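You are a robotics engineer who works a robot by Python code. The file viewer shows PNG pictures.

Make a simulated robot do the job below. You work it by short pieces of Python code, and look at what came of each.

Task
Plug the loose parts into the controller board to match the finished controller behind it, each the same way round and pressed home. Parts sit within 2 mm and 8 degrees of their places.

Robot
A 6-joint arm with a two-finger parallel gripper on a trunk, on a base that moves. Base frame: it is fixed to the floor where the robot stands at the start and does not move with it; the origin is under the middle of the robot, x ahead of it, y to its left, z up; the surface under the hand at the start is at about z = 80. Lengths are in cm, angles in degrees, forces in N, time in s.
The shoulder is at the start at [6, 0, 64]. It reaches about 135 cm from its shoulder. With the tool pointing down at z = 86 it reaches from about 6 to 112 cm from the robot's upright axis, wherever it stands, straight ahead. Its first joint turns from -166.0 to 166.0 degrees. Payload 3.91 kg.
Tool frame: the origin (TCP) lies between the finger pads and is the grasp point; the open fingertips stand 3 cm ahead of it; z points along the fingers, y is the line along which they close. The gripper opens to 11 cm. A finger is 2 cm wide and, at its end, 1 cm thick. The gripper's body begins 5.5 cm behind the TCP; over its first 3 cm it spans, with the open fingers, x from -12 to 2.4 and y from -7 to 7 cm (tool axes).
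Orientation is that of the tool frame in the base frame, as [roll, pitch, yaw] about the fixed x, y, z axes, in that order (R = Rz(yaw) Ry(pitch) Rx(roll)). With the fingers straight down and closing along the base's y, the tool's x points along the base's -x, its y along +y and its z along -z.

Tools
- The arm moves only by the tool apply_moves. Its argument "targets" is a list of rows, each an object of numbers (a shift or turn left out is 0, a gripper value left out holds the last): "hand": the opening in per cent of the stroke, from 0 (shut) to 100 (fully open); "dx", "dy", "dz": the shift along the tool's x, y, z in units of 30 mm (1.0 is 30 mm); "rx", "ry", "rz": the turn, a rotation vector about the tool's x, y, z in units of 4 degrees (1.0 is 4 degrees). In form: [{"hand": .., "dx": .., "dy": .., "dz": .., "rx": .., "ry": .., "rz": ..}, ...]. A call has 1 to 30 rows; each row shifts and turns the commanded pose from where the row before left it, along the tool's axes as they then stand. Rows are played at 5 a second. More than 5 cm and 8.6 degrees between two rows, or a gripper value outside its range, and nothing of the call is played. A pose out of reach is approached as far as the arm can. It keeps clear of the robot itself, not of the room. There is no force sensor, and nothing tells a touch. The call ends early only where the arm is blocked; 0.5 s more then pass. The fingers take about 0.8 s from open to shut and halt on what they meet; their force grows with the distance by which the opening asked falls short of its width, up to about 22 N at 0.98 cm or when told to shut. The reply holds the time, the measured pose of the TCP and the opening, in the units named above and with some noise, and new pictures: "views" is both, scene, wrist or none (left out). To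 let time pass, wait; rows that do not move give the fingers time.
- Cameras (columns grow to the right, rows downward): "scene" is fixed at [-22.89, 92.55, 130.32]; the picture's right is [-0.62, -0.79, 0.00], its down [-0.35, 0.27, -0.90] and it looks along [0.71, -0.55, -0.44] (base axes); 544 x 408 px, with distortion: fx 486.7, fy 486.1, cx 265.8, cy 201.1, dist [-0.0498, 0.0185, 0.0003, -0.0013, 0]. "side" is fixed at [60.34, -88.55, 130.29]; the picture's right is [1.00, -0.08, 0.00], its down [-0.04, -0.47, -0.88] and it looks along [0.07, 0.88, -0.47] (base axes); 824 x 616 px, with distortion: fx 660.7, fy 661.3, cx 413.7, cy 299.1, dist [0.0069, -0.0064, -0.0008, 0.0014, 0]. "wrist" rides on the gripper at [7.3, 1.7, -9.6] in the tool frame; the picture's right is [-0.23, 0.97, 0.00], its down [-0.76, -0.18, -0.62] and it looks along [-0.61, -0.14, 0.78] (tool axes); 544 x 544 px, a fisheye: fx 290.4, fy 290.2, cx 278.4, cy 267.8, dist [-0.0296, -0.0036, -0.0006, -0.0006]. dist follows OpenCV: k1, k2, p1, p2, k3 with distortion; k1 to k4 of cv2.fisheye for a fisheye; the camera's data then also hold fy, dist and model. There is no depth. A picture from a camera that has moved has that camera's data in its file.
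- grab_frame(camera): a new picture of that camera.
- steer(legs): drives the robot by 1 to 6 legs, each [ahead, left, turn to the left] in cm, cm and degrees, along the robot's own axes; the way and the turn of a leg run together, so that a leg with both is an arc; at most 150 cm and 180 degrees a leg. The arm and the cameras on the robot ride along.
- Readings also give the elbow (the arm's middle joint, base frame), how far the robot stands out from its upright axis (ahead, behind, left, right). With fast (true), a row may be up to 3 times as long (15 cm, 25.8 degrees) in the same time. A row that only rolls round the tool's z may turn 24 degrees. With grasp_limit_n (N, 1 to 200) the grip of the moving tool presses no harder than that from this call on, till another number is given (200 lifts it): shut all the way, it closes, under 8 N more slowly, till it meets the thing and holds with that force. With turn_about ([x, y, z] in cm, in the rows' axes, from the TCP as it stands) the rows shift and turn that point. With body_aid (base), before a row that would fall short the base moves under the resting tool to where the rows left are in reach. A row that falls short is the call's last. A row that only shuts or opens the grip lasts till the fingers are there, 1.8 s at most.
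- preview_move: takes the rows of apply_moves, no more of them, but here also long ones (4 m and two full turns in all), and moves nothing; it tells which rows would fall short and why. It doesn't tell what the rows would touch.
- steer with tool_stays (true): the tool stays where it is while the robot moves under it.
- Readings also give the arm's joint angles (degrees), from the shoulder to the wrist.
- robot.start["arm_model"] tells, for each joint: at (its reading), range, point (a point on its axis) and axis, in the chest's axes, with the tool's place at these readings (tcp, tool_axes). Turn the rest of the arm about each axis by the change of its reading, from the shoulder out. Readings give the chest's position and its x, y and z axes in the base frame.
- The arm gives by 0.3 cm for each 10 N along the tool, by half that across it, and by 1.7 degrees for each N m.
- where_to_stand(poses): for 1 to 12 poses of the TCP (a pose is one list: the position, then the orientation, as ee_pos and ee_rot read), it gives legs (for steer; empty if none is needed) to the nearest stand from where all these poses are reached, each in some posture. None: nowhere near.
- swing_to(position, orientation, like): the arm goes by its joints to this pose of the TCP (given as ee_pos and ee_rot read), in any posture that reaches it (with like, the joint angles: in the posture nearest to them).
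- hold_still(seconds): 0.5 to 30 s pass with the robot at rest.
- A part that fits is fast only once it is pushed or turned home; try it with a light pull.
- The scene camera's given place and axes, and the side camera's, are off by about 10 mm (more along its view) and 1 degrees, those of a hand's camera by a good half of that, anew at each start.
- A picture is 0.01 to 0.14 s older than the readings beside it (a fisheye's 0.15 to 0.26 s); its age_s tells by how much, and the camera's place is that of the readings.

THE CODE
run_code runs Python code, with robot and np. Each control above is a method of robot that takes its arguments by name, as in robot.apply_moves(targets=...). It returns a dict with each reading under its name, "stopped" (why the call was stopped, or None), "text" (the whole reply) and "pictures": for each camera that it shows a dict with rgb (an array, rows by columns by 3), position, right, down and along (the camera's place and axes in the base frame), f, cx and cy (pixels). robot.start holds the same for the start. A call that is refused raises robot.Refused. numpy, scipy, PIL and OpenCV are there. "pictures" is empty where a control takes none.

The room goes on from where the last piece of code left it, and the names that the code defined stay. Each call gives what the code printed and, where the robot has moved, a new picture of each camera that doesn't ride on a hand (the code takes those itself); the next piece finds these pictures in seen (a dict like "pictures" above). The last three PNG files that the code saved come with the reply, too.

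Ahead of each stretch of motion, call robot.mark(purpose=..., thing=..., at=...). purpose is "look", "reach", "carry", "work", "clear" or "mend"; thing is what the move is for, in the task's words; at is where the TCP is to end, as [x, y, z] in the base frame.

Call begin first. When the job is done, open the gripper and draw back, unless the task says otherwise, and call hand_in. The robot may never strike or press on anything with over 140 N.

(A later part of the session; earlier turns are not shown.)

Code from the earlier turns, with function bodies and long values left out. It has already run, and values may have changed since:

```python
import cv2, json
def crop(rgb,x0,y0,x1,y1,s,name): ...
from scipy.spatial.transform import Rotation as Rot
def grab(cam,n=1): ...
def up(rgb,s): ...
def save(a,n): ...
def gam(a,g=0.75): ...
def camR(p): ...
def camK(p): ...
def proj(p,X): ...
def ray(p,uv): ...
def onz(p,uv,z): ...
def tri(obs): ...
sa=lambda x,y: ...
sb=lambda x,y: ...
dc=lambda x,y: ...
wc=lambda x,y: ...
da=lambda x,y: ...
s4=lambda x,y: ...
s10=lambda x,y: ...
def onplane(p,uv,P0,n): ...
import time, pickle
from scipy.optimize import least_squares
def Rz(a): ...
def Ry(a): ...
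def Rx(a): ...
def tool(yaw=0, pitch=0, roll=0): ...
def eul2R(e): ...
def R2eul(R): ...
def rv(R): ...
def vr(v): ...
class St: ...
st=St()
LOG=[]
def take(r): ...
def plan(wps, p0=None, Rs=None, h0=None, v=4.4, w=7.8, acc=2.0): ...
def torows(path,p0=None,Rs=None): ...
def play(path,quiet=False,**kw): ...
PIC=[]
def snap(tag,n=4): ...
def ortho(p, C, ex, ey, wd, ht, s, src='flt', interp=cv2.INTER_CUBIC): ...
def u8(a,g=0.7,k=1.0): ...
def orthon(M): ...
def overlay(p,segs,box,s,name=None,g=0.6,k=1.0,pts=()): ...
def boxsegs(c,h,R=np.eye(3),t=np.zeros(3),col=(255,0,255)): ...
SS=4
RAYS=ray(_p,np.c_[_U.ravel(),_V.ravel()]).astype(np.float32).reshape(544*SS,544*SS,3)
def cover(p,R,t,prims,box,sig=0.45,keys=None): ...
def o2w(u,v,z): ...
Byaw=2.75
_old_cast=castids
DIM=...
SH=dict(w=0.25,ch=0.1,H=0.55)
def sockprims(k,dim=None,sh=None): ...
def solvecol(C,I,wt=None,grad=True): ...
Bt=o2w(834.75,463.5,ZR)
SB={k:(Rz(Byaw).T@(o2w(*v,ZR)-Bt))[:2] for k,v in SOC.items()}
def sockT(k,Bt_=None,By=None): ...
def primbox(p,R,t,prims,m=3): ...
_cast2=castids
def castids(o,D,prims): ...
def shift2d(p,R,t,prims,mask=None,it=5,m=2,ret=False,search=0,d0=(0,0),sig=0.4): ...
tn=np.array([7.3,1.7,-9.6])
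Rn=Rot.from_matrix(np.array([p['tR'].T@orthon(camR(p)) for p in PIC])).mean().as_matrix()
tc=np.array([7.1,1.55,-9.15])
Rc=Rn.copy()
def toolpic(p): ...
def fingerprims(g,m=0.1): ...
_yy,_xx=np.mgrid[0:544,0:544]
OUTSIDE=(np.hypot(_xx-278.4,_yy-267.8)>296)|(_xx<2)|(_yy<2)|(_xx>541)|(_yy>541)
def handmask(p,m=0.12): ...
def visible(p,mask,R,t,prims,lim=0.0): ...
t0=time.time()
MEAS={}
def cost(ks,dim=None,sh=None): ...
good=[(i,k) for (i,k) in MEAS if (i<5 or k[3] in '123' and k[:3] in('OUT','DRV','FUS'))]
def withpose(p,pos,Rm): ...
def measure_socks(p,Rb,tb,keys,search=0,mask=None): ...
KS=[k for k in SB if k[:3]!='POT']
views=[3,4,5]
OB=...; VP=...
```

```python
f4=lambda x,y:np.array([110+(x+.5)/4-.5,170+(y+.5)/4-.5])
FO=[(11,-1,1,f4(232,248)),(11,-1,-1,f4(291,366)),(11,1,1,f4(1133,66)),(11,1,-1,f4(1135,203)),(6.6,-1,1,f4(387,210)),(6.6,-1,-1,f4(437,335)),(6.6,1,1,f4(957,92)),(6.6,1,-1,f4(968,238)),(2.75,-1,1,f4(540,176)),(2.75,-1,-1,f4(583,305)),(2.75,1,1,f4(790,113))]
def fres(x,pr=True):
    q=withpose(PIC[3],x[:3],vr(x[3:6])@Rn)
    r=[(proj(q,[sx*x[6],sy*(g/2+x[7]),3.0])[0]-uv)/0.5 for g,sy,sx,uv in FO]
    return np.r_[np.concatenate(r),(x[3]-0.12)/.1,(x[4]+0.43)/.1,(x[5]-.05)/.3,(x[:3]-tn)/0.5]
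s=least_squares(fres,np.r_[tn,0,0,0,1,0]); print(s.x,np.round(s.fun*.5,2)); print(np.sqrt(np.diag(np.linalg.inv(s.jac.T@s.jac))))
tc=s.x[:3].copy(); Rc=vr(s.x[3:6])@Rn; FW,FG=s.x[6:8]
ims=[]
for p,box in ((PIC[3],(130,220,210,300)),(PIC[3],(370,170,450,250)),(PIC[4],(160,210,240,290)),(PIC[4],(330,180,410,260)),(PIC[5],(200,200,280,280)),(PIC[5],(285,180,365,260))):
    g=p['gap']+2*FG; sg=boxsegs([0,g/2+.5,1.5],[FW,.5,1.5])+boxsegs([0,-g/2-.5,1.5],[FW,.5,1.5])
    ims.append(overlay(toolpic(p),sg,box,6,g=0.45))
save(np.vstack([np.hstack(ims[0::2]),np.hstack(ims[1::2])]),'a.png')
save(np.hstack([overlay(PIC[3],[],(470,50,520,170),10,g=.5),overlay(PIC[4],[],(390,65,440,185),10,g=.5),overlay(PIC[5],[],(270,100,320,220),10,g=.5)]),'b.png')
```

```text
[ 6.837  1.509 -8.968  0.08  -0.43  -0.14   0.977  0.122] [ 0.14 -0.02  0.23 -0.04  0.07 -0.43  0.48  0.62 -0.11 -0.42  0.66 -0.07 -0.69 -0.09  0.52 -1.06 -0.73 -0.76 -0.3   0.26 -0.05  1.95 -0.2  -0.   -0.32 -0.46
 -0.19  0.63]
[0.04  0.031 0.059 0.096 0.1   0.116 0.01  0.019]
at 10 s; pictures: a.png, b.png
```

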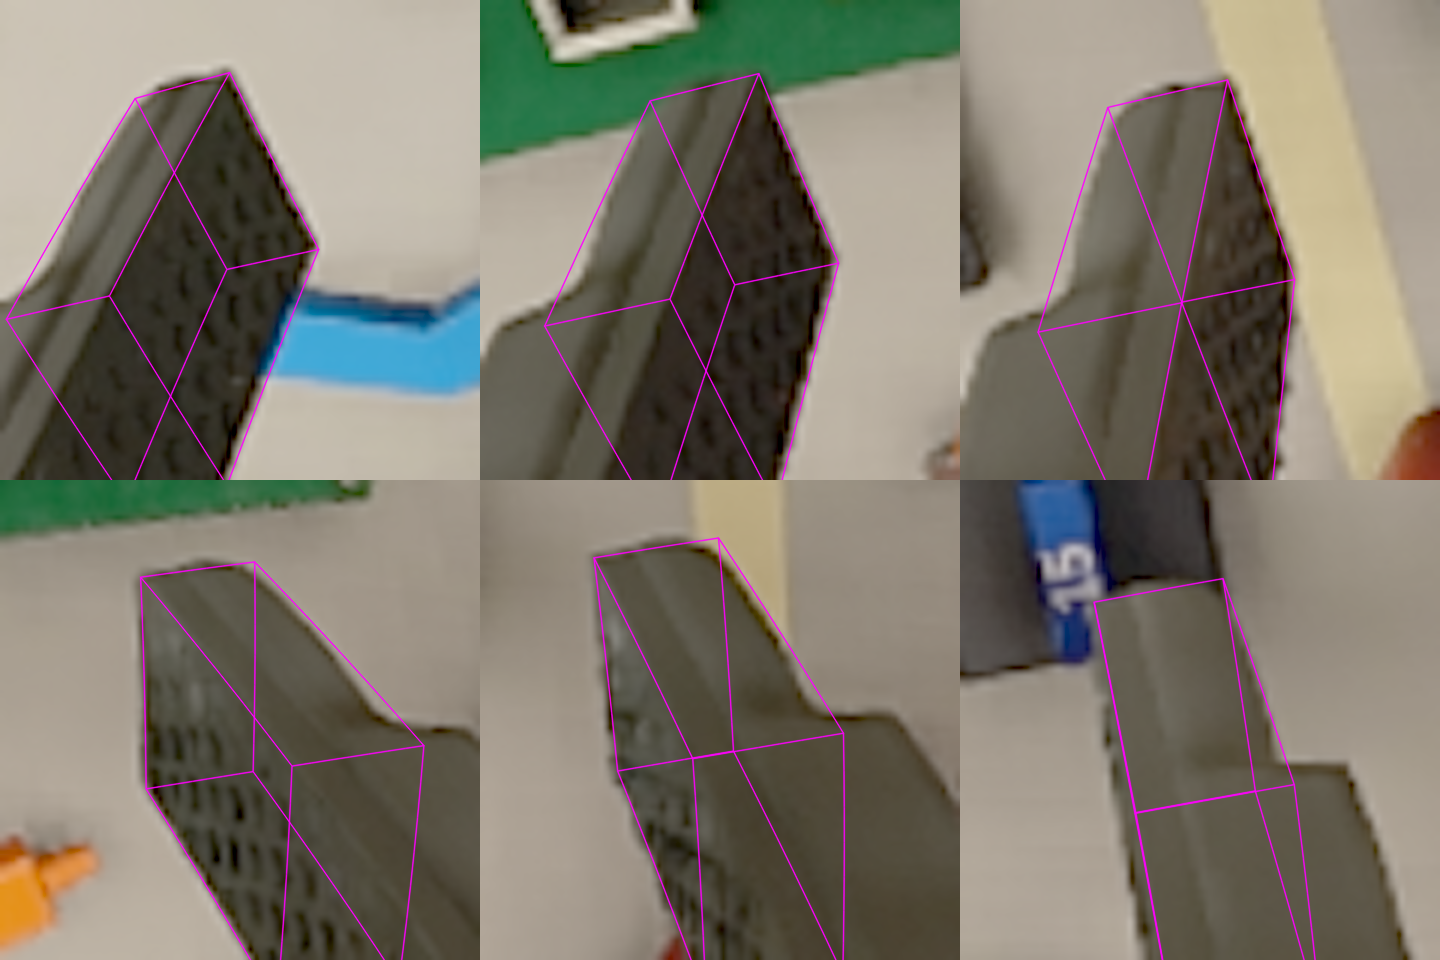

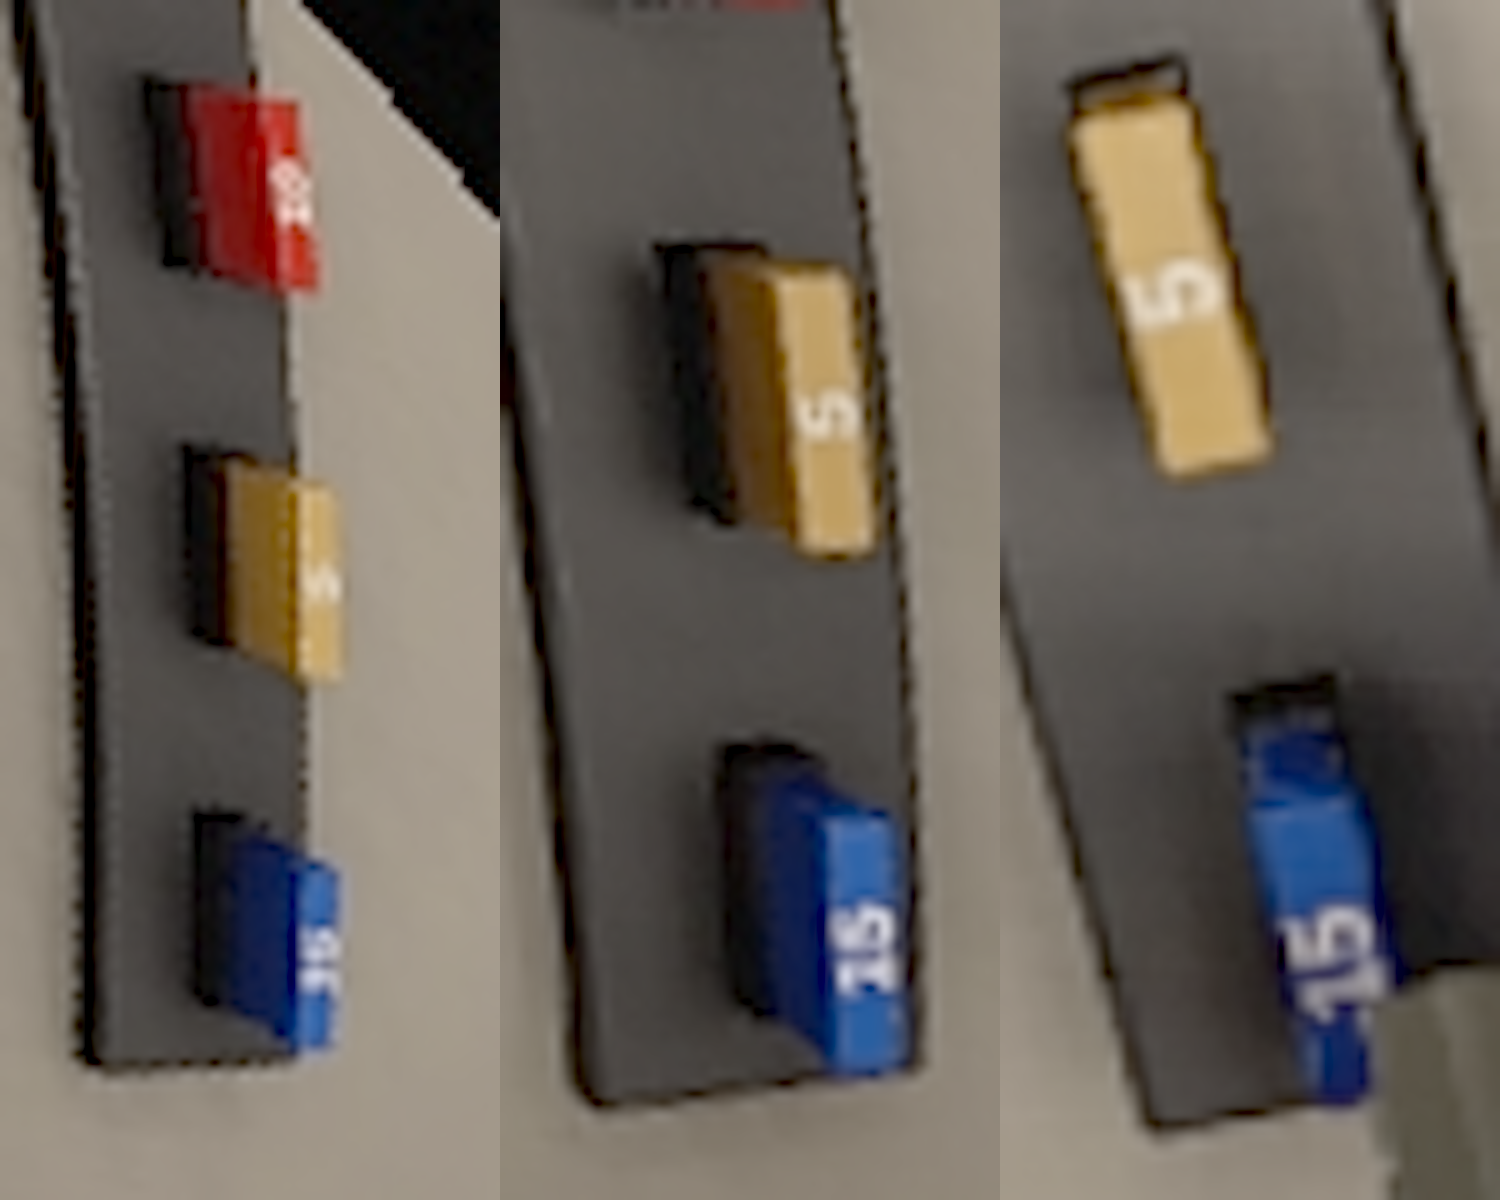

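```python
def readpose(p):
    R2=orthon(camR(p))@Rn.T; p2=p['position']-R2@tn
    return (p['tp']+p2)/2, p['tR']@vr(rv(p['tR'].T@R2)/2)
def campose(tp,tR): return tp+tR@tc, tR@Rc
def toolpose(cpos,cR): R=cR@Rc.T; return cpos-R@tc,R
def calpic(p): return withpose(p,*campose(*readpose(p)))
def fingerprims(g,m=0.1):
    out=[]; g=g+2*FG
    for s in(1,-1):
        out.append(('box',[0,s*(g/2+.5),1.55],[1.0+m,.5+m,1.45+m])); out.append(('box',[0,s*(g/2+.8),-2.7],[1.05+m,.8+m,2.9+m]))
    out.append(('box',[0,0,-8],[2.4+m,7+m,2.5+m])); return out
Bt=Bt+np.array([-0.3,-0.2,-0.6])
def pnp(p,ob,cp0,cR0,sp=0.3,sr=0.3):
    ks=list(ob); X=np.array([np.r_[SB[k],0] for k in ks])@Rz(Byaw).T+Bt; U=np.array([ob[k][0] for k in ks])
    f=lambda x:np.r_[((proj(withpose(p,cp0+x[:3],vr(x[3:])@cR0),X)-U)/0.1).ravel(),x[:3]/sp,x[3:]/sr]
    s=least_squares(f,np.zeros(6),loss='soft_l1'); return cp0+s.x[:3],vr(s.x[3:])@cR0,np.sqrt(np.mean(s.fun[:-6]**2))*0.1
FILLED=set()
def locate(p,keys=None,mask=None,search=6,sr=0.15,verbose=True):
    keys=[k for k in (keys or KS) if k not in FILLED]; cp0,cR0=campose(*readpose(p)); cp_,cR_=cp0,cR0
    mk=handmask(p) if mask is None else mask
    for rep in range(3):
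        ob=measure_socks(withpose(p,cp_,cR_),Rz(Byaw),Bt,keys,search=search if rep==0 else (2 if rep==1 else 0),mask=mk)
        cp_,cR_,e=pnp(p,ob,cp0,cR0,sp=0.5,sr=sr)
    p['ob']=ob; p['loc']=(cp_,cR_); tp,tR=toolpose(cp_,cR_); rp,rR=readpose(p)
    if verbose: print('locate',p['tag'],len(ob),'rms',round(e,3),'tool-read',tp-rp,rv(tR@rR.T))
    return tp,tR
for i in (3,4,5): locate(PIC[i],search=8)
def globalBA(idx,freeS=True):
    global tc,Rc,Bt,Byaw,FW,FG
    n0=13+2*len(KS); V0=[toolpose(*PIC[i]['loc']) for i in idx]; RD=[readpose(PIC[i]) for i in idx]; SB0=np.array([SB[k] for k in KS]); ki={k:j for j,k in enumerate(KS)}
    def res(x):
        t_=tc+x[:3]; R_=vr(x[3:6])@Rc; bt=Bt+x[6:9]; Rb=Rz(Byaw+x[9]); S=(SB0+x[13:n0].reshape(-1,2))*(1+x[10]/100); r=[]
        Xw=np.c_[S,np.zeros(len(S))]@Rb.T+bt
        for j,i in enumerate(idx):
            y=x[n0+6*j:n0+6*j+6]; tp=V0[j][0]+y[:3]; tR=vr(y[3:])@V0[j][1]; ob=PIC[i]['ob']; ks=list(ob)
            r.append(((proj(withpose(PIC[i],tp+tR@t_,tR@R_),Xw[[ki[k] for k in ks]])-np.array([ob[k][0] for k in ks]))/0.1).ravel())
            r.append((tp-RD[j][0])/0.06); r.append(rv(tR@RD[j][1].T)/0.08)
        q=withpose(PIC[3],t_,R_)
        r+= [(proj(q,[sx*(FW+x[11]),sy*(g/2+FG+x[12]),3.0])[0]-uv)/0.8 for g,sy,sx,uv in FO]
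        r.append(x[13:n0]/0.01); r.append((t_-tn)/0.6); r.append(rv(R_@Rn.T)/0.6)
        return np.concatenate(r)
    s=least_squares(res,np.zeros(n0+6*len(idx)),loss='soft_l1',f_scale=2.0); x=s.x; sd=np.sqrt(np.diag(np.linalg.inv(s.jac.T@s.jac)))
    tc=tc+x[:3]; Rc=vr(x[3:6])@Rc; Bt=Bt+x[6:9]; Byaw+=x[9]; FW+=x[11]; FG+=x[12]; sc=1+x[10]/100
    for j,k in enumerate(KS): SB[k]=(SB0[j]+x[13+2*j:15+2*j])*sc
    for k in ('POT1','POT2'): SB[k]=SB[k]*sc
    for j,i in enumerate(idx):
        y=x[n0+6*j:n0+6*j+6]; tp=V0[j][0]+y[:3]; tR=vr(y[3:])@V0[j][1]; PIC[i]['loc']=campose(tp,tR); print(i,PIC[i]['tag'],tp-RD[j][0],rv(tR@RD[j][1].T),'vs cmd',tp-PIC[i]['cp'],rv(tR@PIC[i]['cR'].T))
    print('tc',tc,'rot',rv(Rc@Rn.T),'Bt',Bt,Byaw,'scale',sc,'pitch',(SB['DRV1'][1]-SB['DRV4'][1])/3,FW,FG,'\nsd',sd[:11],'rms',np.sqrt(np.mean(s.fun**2)))
globalBA([3,4,5])
def locpic(p): return withpose(p,*p['loc']) if 'loc' in p else calpic(p)
def fitmodel(pics,fn,x0,steps,masks=None,it=8,m=3,prior=None,verbose=False,sc=25):
    # fn(x,j) -> R,t,prims ; photometric fit with free face colours
    x=np.array(x0,float); steps=np.array(steps,float); free=np.nonzero(steps)[0]
    for k in range(it):
        Hs=np.zeros((len(free),len(free))); g=np.zeros(len(free)); out=[]; tot=0; nn_=0
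        for j,p in enumerate(pics):
            R,t,pr=fn(x,j); box=primbox(p,R,t,pr,m+1); x0_,y0,x1,y1=box; sig=0.45 if k>=it//2 else 1.0
            C,keys=cover(p,R,t,pr,box,sig=sig); I=p['flt'][y0:y1,x0_:x1]
            if sig>0.5: I=cv2.GaussianBlur(I,(0,0),0.9)
            near=cv2.dilate((C[...,0]<0.9).astype(np.uint8),np.ones((2*m+1,2*m+1),np.uint8)).astype(float)
            if masks is not None: near*=~masks[j][y0:y1,x0_:x1]
            wt=near.copy()
            for _ in range(3):
                M,col=solvecol(C,I,wt,grad=False); r=I-M; e=np.sqrt((r**2).mean(-1)); wt=near/(1+(e/sc)**2)
            J=[]
            for f in free:
                Ms=[]
                for sg in(1,-1):
                    y=x.copy(); y[f]+=sg*steps[f]; Ms.append(cover(p,*fn(y,j),box,sig=sig,keys=keys)[0].reshape(-1,len(keys))@col)
                J.append((Ms[0]-Ms[1])/2)
            J=np.stack(J,-1); A=C.reshape(-1,len(keys)); w1=wt.ravel(); G=np.linalg.inv((A*w1[:,None]).T@A+1e-3*np.eye(len(keys)))
            Jr=J.reshape(len(A),-1); Jr=(Jr-A@(G@((A*w1[:,None]).T@Jr))).reshape(-1,len(free)); W=np.repeat(w1,3)
            Hs+=(Jr*W[:,None]).T@Jr; g+=(Jr*W[:,None]).T@r.ravel(); tot+=(e**2*near).sum(); nn_+=near.sum(); out.append((I,M*near[...,None]))
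        Hs/=30**2; g/=30**2
        if prior is not None:
            pw=(steps[free]/np.array(prior,float)[free])**2; Hs+=np.diag(pw); g+=pw*(np.array(x0,float)-x)[free]/steps[free]
        dx=np.linalg.solve(Hs+1e-3*np.eye(len(free)),g); dx*=min(1,4/np.abs(dx).max()); x[free]+=dx*steps[free]
        if verbose: print(np.round(x,3),round(np.sqrt(tot/nn_),1))
    sd=np.zeros(len(x)); sd[free]=np.sqrt(np.diag(np.linalg.inv(Hs+1e-3*np.eye(len(free)))))*steps[free]
    return x,np.sqrt(tot/nn_),sd,out
def primsegs(R,t,prims,col=(255,0,255)):
    sg=[]
    for pr in prims:
        if pr[0]=='cyl':
            a=np.linspace(0,2*np.pi,17)
            for z in(-1,1):
                P_=np.c_[pr[2]*np.cos(a),pr[2]*np.sin(a),np.full(17,z*pr[3])]+pr[1]; P_=P_@R.T+t; sg+=[(P_[i],P_[i+1],col) for i in range(16)]
        else: sg+=boxsegs(pr[1],pr[2],R,t,col)
    return sg
def showfit(pics,fn,x,name,size=460,g=0.55,m=8):
    ims=[]
    for j,p in enumerate(pics):
        R,t,pr=fn(x,j); b=primbox(p,R,t,pr,m); w=max(b[2]-b[0],b[3]-b[1]); cx,cy=(b[0]+b[2])//2,(b[1]+b[3])//2
        x0,y0=int(np.clip(cx-w//2,0,544-w)),int(np.clip(cy-w//2,0,544-w)); box=(x0,y0,x0+w,y0+w)
        a=overlay(p,[],box,size/w,g=g); b_=overlay(p,primsegs(R,t,pr),box,size/w,g=g)
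        ims.append(np.vstack([cv2.resize(a,(size,size)),cv2.resize(b_,(size,size))]))
    im=np.hstack(ims)
    if name: save(im,name)
    return im
LP=[locpic(PIC[i]) for i in (3,4,5)]; MK=[handmask(PIC[i]) for i in (3,4,5)]
FT={}
for nm,o in {'tan':[(0,1255,272),(1,1056,266),(2,719,323)],'blue':[(0,1254,366),(1,1066,400),(2,761,491)],'red1':[(0,1248,173),(1,1038,127),(2,671,145)]}.items():
    X,e=tri([(LP[i],(np.array([u,v])+.5)/2.5-.5) for i,u,v in o]); print(nm,X,e)
    def fn(x,j): return Rz(x[3]),x[:3],[('box',[0,0,-x[6]/2],[x[4],x[5],x[6]/2]),('box',[0,0,-x[6]-x[7]/2],[1.0,0.33,x[7]/2])]
    x,rms,sd,_=fitmodel(LP,fn,np.r_[X,3,0.95,0.27,1.2,0.6],[.03,.03,.03,1,.03,.03,.05,.05],MK); print(x,rms,sd); FT[nm]=x
    if nm=='blue': showfit(LP,fn,x,'a.png')
```

```text
locate board1 18 rms 0.461 tool-read [-0.4   -0.015  0.216] [-0.146 -0.12  -0.935]
locate board2 17 rms 0.256 tool-read [-0.474 -0.119  0.361] [ 0.612 -0.242 -0.127]
locate fuse_pre 14 rms 0.591 tool-read [0.192 0.118 0.439] [ 0.749  1.543 -2.432]
3 board1 [ 0.024  0.006 -0.123] [-0.419 -0.041  0.02 ] vs cmd [0.159 0.137 0.008] [-0.478  0.037  0.016]
4 board2 [-0.307 -0.084  0.023] [ 0.038 -0.202  0.728] vs cmd [0.029 0.226 0.015] [ 0.109 -0.26   0.725]
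5 fuse_pre [0.131 0.073 0.075] [ 0.154  1.299 -1.564] vs cmd [0.482 0.151 0.152] [-0.172  1.395 -1.647]
tc [ 6.831  1.374 -9.015] rot [-0.36  -0.298 -0.456] Bt [45.698 49.696 81.443] 3.9947467952484246 scale 0.9965238941543442 pitch 3.725435195797696 0.974559671107538 0.12389120003572536 
sd [0.062 0.036 0.096 0.091 0.134 0.172 0.08  0.064 0.136 0.185 0.483] rms 3.737417783400001
tan [46.597 69.268 81.866] [array([0.6, 0.1]), array([-0.7,  3.4]), array([-0.5, -4.6])]
[46.628 69.229 82.106  3.932  0.963  0.261  1.13   1.563] 24.75860076061618 [0.004 0.002 0.006 0.162 0.004 0.002 0.033 0.048]
blue [50.44  69.555 82.013] [array([1.3, 0.8]), array([-1.8,  2.7]), array([-0.2, -4.8])]
[50.281 69.475 82.418  4.034  0.982  0.275  0.833  1.947] 22.48455500575783 [0.008 0.005 0.011 0.325 0.008 0.005 0.032 0.043]
red1 [42.646 69.025 81.714] [array([0.2, 0. ]), array([-0.3,  3.2]), array([-0.6, -4.3])]
[42.674 68.977 81.767  3.792  0.935  0.244  1.086  1.372] 21.500748241351126 [0.004 0.002 0.009 0.188 0.006 0.003 0.057 0.068]
at 10 s; pictures: a.png
```

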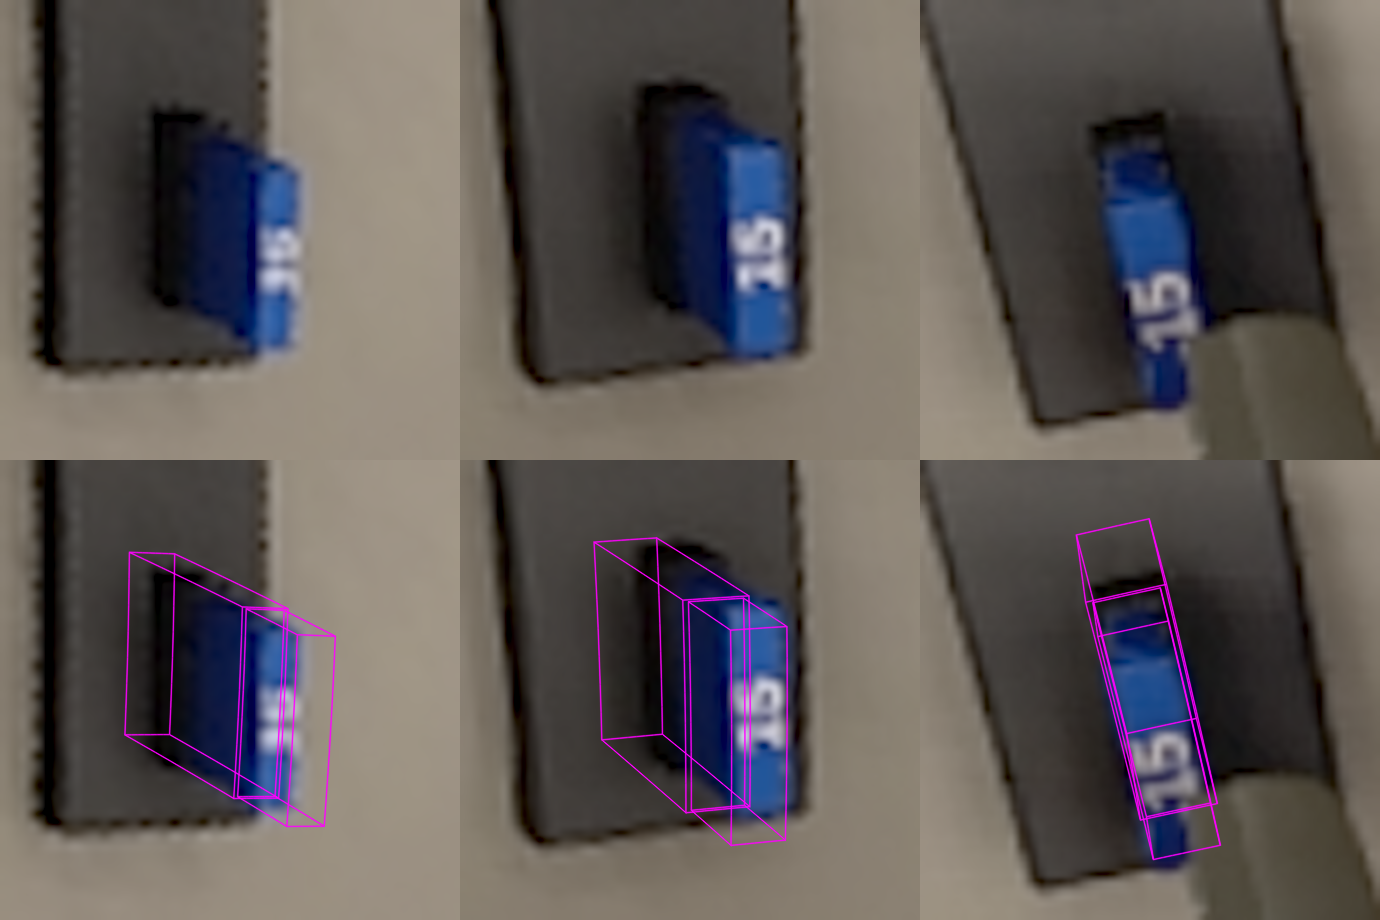

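```python
SB.update({k:np.array(v) for k,v in {'OUT1':[5.904,9.076],'OUT2':[5.904,5.337],'OUT3':[5.905,1.608],'OUT4':[5.906,-2.127],'REL1':[5.902,-6.058],'REL2':[5.895,-9.688],'DRV1':[2.173,9.086],'DRV2':[2.173,5.352],'DRV3':[2.173,1.614],'DRV4':[2.171,-2.109],'REL3':[1.667,-6.044],'BUZ1':[1.669,-9.675],'FUS1':[-1.551,9.103],'FUS2':[-1.551,5.358],'FUS3':[-1.554,1.616],'FUS4':[-1.552,-2.105],'CPU1':[-5.467,7.688],'DIS1':[-4.97,-8.059],'POT1':[-5.492,1.805],'POT2':[-5.487,-2.239]}.items()})
tc=np.array([6.837,1.509,-8.968]); Rc=vr([0.08,-0.43,-0.14])@Rn; FW,FG=0.977,0.122; Byaw=2.75
Bt=o2w(834.75,463.5,82.25)+np.array([0.66,-0.19,-0.6]); print(Bt)
def coarse(p,keys,mk,rng=1.2,yaws=(0,)):
    s=20; best=None; q=dict(p); q['m']=(~mk).astype(np.float32); q['r']=p['flt'][...,0]
    for dy in yaws:
        Rb=Rz(Byaw+dy); w,h=19+2*rng,26+2*rng
        G=ortho(q,Bt,Rb[:,0],Rb[:,1],w,h,s,src='r',interp=cv2.INTER_LINEAR); Mk=cv2.erode(ortho(q,Bt,Rb[:,0],Rb[:,1],w,h,s,src='m',interp=cv2.INTER_LINEAR),np.ones((7,7)))
        G=np.clip(G-cv2.GaussianBlur(G,(0,0),5),-60,60)*Mk
        u=(np.arange(19*s)-(19*s-1)/2)/s; v=(np.arange(26*s)-(26*s-1)/2)/s; U,V=np.meshgrid(u,v); Tm=np.zeros_like(U,np.float32)
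        for k in keys:
            a,b=DIM[k[:3]]; du,dv=np.abs(U-SB[k][0]),np.abs(V-SB[k][1]); Tm[(du<a)&(dv<b)&((du>a-.2)|(dv>b-.2))]=1
        Tm-=cv2.GaussianBlur(Tm,(0,0),5); cc=cv2.matchTemplate(G,Tm,cv2.TM_CCORR); j,i=np.unravel_index(cc.argmax(),cc.shape)
        d=Rb@np.array([(i-(cc.shape[1]-1)/2)/s,(j-(cc.shape[0]-1)/2)/s,0])
        if best is None or cc.max()>best[0]: best=(cc.max(),d,dy)
    return best
def locate(p,keys=None,mask=None,sr=0.15,verbose=True,rng=1.2,yaws=(0,)):
    keys=[k for k in (keys or KS) if k not in FILLED]; cp0,cR0=campose(*readpose(p))
    mk=handmask(p) if mask is None else mask
    _,d,dy=coarse(withpose(p,cp0,cR0),keys,mk,rng,yaws); cp0=Bt+Rz(-dy)@(cp0-Bt-d); cR0=Rz(-dy)@cR0; cp_,cR_=cp0,cR0
    for rep in range(3):
        ob=measure_socks(withpose(p,cp_,cR_),Rz(Byaw),Bt,keys,search=(3,1,0)[rep],mask=mk)
        cp_,cR_,e=pnp(p,ob,cp0,cR0,sp=0.5,sr=sr)
    p['ob']=ob; p['loc']=(cp_,cR_); tp,tR=toolpose(cp_,cR_); rp,rR=readpose(p)
    if verbose: print('locate',p['tag'],len(ob),'coarse',d[:2],'rms',round(e,3),'tool-read',tp-rp,rv(tR@rR.T))
    return tp,tR
for i in (3,4,5): locate(PIC[i])
globalBA([3,4,5])
LP=[locpic(PIC[i]) for i in (3,4,5)]; MK=[handmask(PIC[i]) for i in (3,4,5)]
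FT={}
for nm,o in {'tan':[(0,1255,272),(1,1056,266),(2,719,323)],'blue':[(0,1254,366),(1,1066,400),(2,761,491)],'red1':[(0,1248,173),(1,1038,127),(2,671,145)]}.items():
    X,e=tri([(LP[i],(np.array([u,v])+.5)/2.5-.5) for i,u,v in o]); print(nm,X,e)
    def fn(x,j): return Rz(x[3]),x[:3],[('box',[0,0,-x[6]/2],[x[4],x[5],x[6]/2]),('box',[0,0,-x[6]-x[7]/2],[1.0,0.33,x[7]/2])]
    x,rms,sd,_=fitmodel(LP,fn,np.r_[X,3,0.95,0.27,1.2,0.6],[.03,.03,.03,1,.03,.03,.05,.05],MK); print(x,rms,sd); FT[nm]=x
    if nm!='red1': showfit(LP,fn,x,nm+'.png')
```

```text
[46.345 49.795 81.65 ]
locate board1 18 coarse [-0.097 -0.055] rms 0.054 tool-read [ 0.071 -0.013 -0.043] [ 0.124 -0.101 -0.244]
locate board2 18 coarse [-0.007  0.15 ] rms 0.042 tool-read [ 0.028 -0.126 -0.065] [-0.173  0.046 -0.237]
locate fuse_pre 14 coarse [-0.05  -0.002] rms 0.039 tool-read [ 0.076  0.028 -0.005] [-0.003  0.026 -0.146]
3 board1 [ 0.042  0.03  -0.003] [ 0.107 -0.063 -0.039] vs cmd [0.178 0.161 0.128] [ 0.049  0.015 -0.043]
4 board2 [-0.037 -0.098 -0.022] [-0.133  0.037 -0.027] vs cmd [ 0.299  0.212 -0.029] [-0.063 -0.021 -0.029]
5 fuse_pre [-0.005  0.05   0.025] [0.008 0.015 0.052] vs cmd [0.346 0.128 0.102] [-0.319  0.106 -0.034]
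tc [ 6.837  1.527 -8.969] rot [ 0.114 -0.425 -0.065] Bt [46.3   49.817 81.696] 2.8861398892887373 scale 0.999817499494684 pitch 3.7306781571051566 0.9726984785990992 0.1219497766964351 
sd [0.058 0.031 0.096 0.068 0.073 0.155 0.073 0.061 0.13  0.158 0.436] rms 0.5197117361488711
tan [46.765 69.116 82.153] [array([-0.1, -0.4]), array([0.1, 0.3]), array([0. , 0.4])]
[46.724 69.102 82.165  4.737  0.949  0.258  0.986  1.371] 16.80652850984829 [0.004 0.003 0.007 0.141 0.004 0.003 0.055 0.063]
blue [50.615 69.472 82.101] [array([0.1, 0. ]), array([-0.1,  0.1]), array([ 0. , -0.2])]
[50.619 69.443 82.157  5.756  1.027  0.256  0.881  1.512] 22.4120951826477 [0.01  0.008 0.014 0.352 0.011 0.006 0.069 0.078]
red1 [42.914 68.817 82.192] [array([0.2, 0.2]), array([-0.4,  0.1]), array([ 0.1, -0.4])]
[42.914 68.787 82.151  4.854  0.923  0.239  0.95   1.462] 18.226305193735048 [0.005 0.004 0.01  0.172 0.005 0.003 0.054 0.064]
at 10 s; pictures: tan.png, blue.png
```

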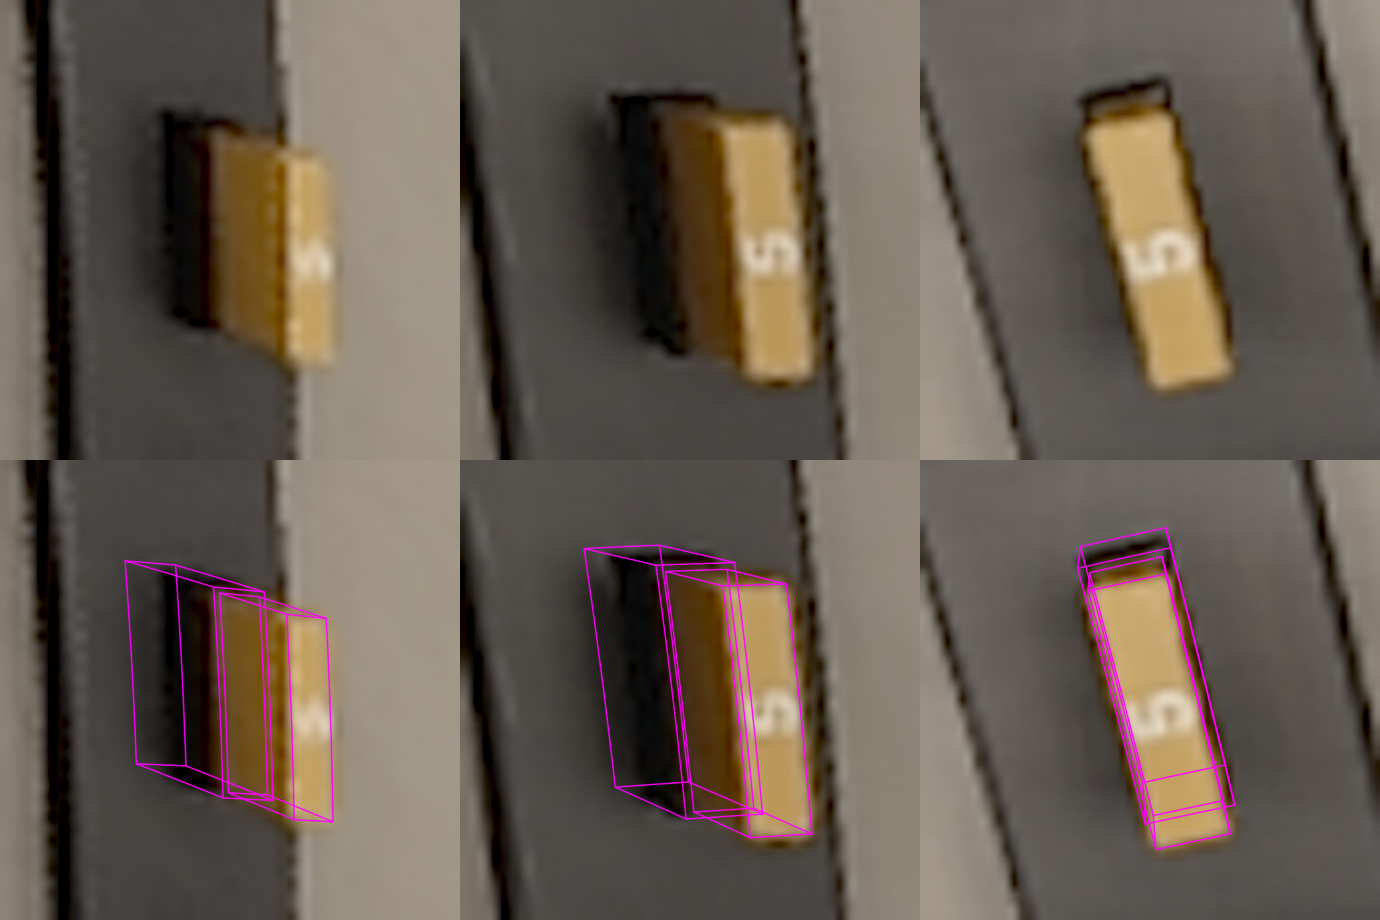

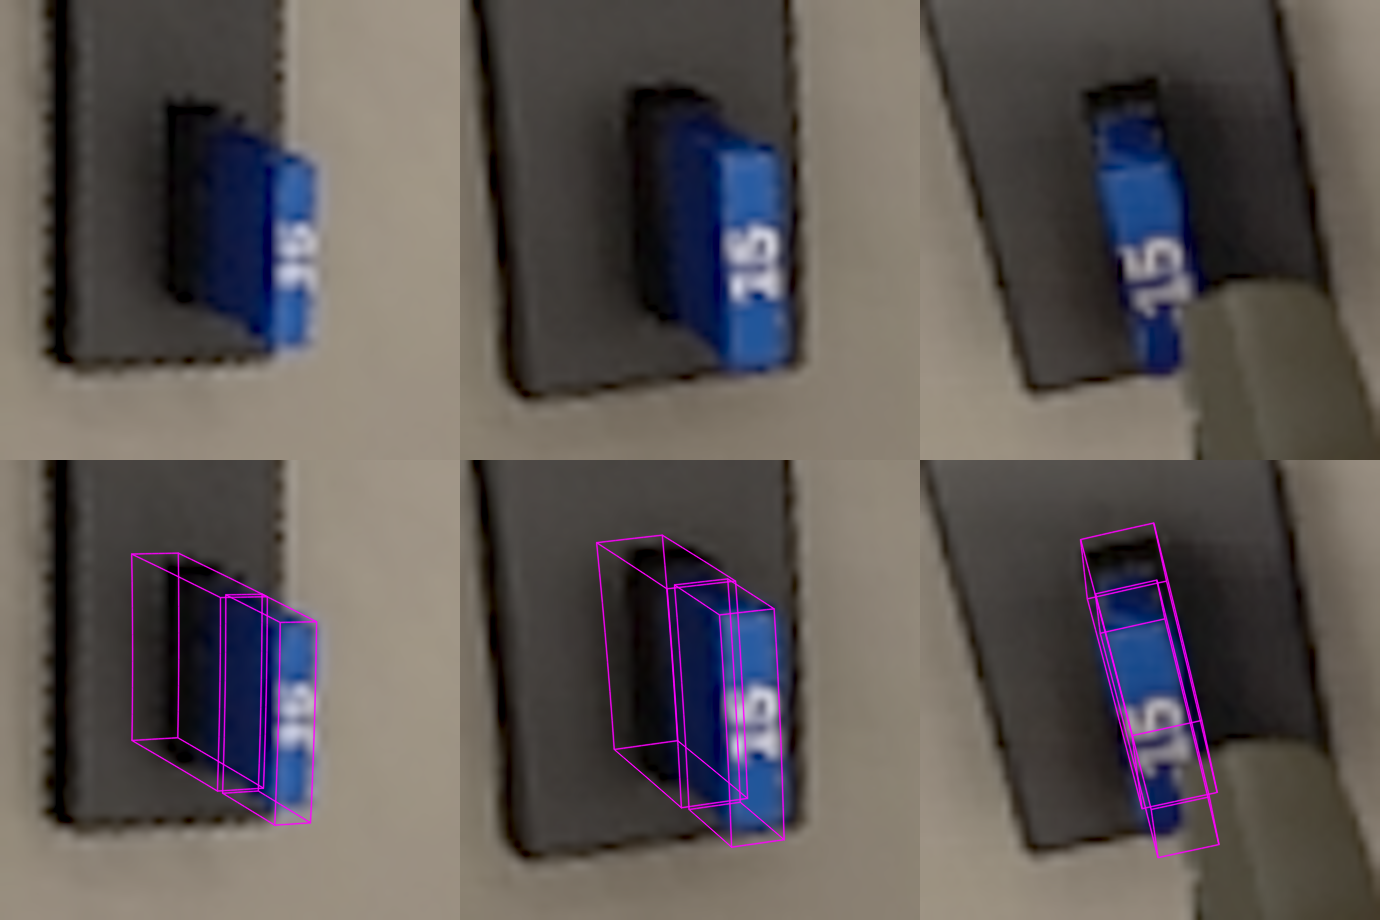

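```python
def rebase(n=12,verbose=True):
    # my bookkeeping of the commanded pose differs from the robot's by one rigid transform: estimate and remove it
    L=[l for l in LOG if not l.get('contact')][-n:]; c=np.mean([l['cp'] for l in L],0)
    f=lambda x:np.concatenate([np.r_[(vr(x[3:])@(l['cp']-c)+c+x[:3]-l['p'])/0.1,rv(vr(x[3:])@l['cR']@l['R'].T)/0.15] for l in L])
    x=least_squares(f,np.zeros(6)).x; Q=vr(x[3:]); g=lambda q:Q@(q-c)+c+x[:3]
    for l in LOG+PIC: l['cp']=g(l['cp']); l['cR']=Q@l['cR']
    st.cp=g(st.cp); st.cR=Q@st.cR
    if verbose: print('rebase',x,'rms',np.sqrt(np.mean(f(np.zeros(6))**2)))
LOG.insert(0,dict(t=0,p=PIC[0]['tp'],R=PIC[0]['tR'],cp=PIC[0]['cp'].copy(),cR=PIC[0]['cR'].copy()))
rebase()
for i in (3,4,5):
    tp,tR=toolpose(*PIC[i]['loc']); print(tp-PIC[i]['cp'],rv(tR@PIC[i]['cR'].T))
def pct(g): return g/11*100
tp,tR=toolpose(*PIC[5]['loc']); off=tp-st.cp
G=np.array([50.56,69.44,84.42]); Rg=tool(4.8)
robot.mark(purpose='reach',thing='blue fuse',at=G.tolist())
play(plan([dict(p=G-off+[0,0,1.3],R=Rg,h=pct(1.9),v=2.0),dict(p=G-off,h=pct(1.5),v=1.2)]))
W=snap('fuse_at',8); locate(W)
def fuseprims(plug=True): return [('box',[0,0,-.525],[.95,.26,.525])]+([('box',[0,0,-1.05-.33],[.78,.1,.33])] if plug else [])
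fn=lambda x,j:(Rz(x[3]),x[:3],fuseprims(False))
showfit([locpic(W)],fn,np.array([50.56,69.44,82.16,4.8]),'a.png',size=600,m=25)
```

```text
rebase [ 0.108  0.092  0.06  -0.014  0.068 -0.113] rms 0.8002655790441735
[0.06  0.06  0.064] [ 0.063 -0.053  0.069]
[ 0.164  0.111 -0.091] [-0.049 -0.089  0.084]
[0.198 0.028 0.042] [-0.305  0.038  0.079]
t 11.3 p [50.46 69.37 84.54] err [ 0.098 -0.042  0.162] rot err [-0.199 -0.017  0.   ] gap 1.53 q [-57.5, 23.7, 0.0, 82.6, -0.1, 73.6, 52.8]
locate fuse_at 9 coarse [ 0.068 -0.347] rms 0.042 tool-read [ 0.019  0.14  -0.179] [ 0.032 -0.008 -0.074]
at 11 s; pictures: scene, side, a.png
```

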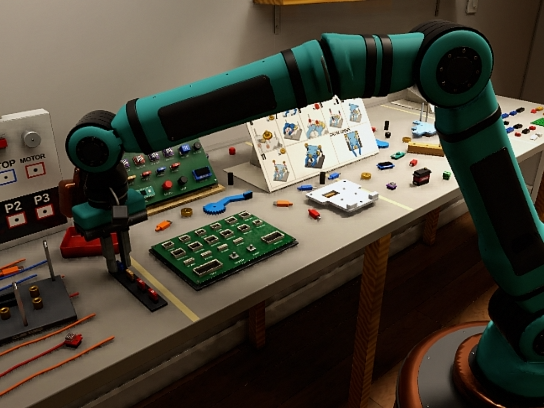

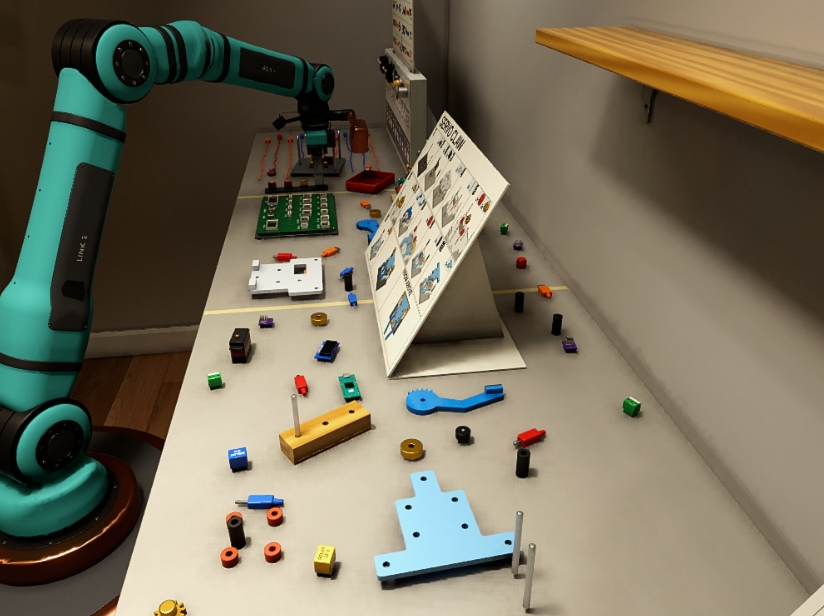

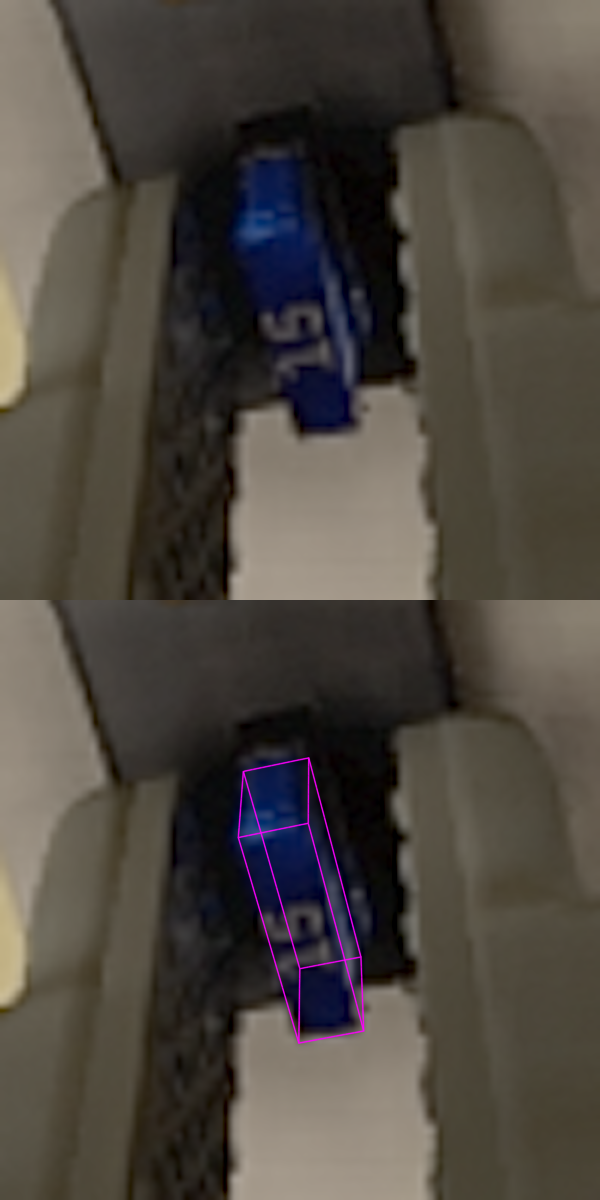

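```python
def grip(h=0,**kw):
    return play([(st.cp.copy(),st.cR.copy(),h)],**kw)
def sockpos(k): return Bt+Rz(Byaw)@np.r_[SB[k],0]
tp,tR=toolpose(*W['loc']); print('tool',tp,'fuse top in tool',tR.T@(np.array([50.53,69.44,82.16])-tp))
grip(0)
W=snap('fuse_gripped',6); tpg,tRg=locate(W); off=tpg-st.cp
S=sockpos('FUS3'); H=S+[0,0,3.96+0.8]; Rp=tool(Byaw+90)
robot.mark(purpose='carry',thing='blue fuse',at=(S+[0,0,3.25]).tolist())
play(plan([dict(p=st.cp+[0,0,1.2],v=1.0,r=0),dict(p=st.cp+[0,-0.3,4.2],v=2.5),dict(p=H-off+[0,0.3,2.0],R=Rp),dict(p=H-off,v=1.5)]))
W=snap('fuse_hover',10); locate(W)
save(u8(up(W['flt'],2.5),0.7),'a.png')
```

```text
tool [50.42  69.573 84.322] fuse top in tool [-0.1   -0.134  2.162]
t 11.9 p [50.48 69.38 84.5 ] err [ 0.118 -0.032  0.122] rot err [-0.307  0.075  0.   ] gap 0.46 q [-57.5, 23.8, 0.0, 82.6, -0.1, 73.6, 52.7]
locate fuse_gripped 9 coarse [ 0.068 -0.347] rms 0.039 tool-read [ 0.001  0.126 -0.174] [ 0.069 -0.014 -0.048]
t 15.9 p [44.36 51.21 86.72] err [-0.247  0.008  0.175] rot err [ 0.005 -0.1   -0.086] gap 0.45 q [-53.2, 6.1, 0.0, 104.5, -0.1, 69.2, -39.5]
locate fuse_hover 10 coarse [-0.095 -0.105] rms 0.088 tool-read [0.084 0.118 0.06 ] [-0.427  0.182 -0.04 ]
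at 16 s; pictures: scene, side, a.png
```

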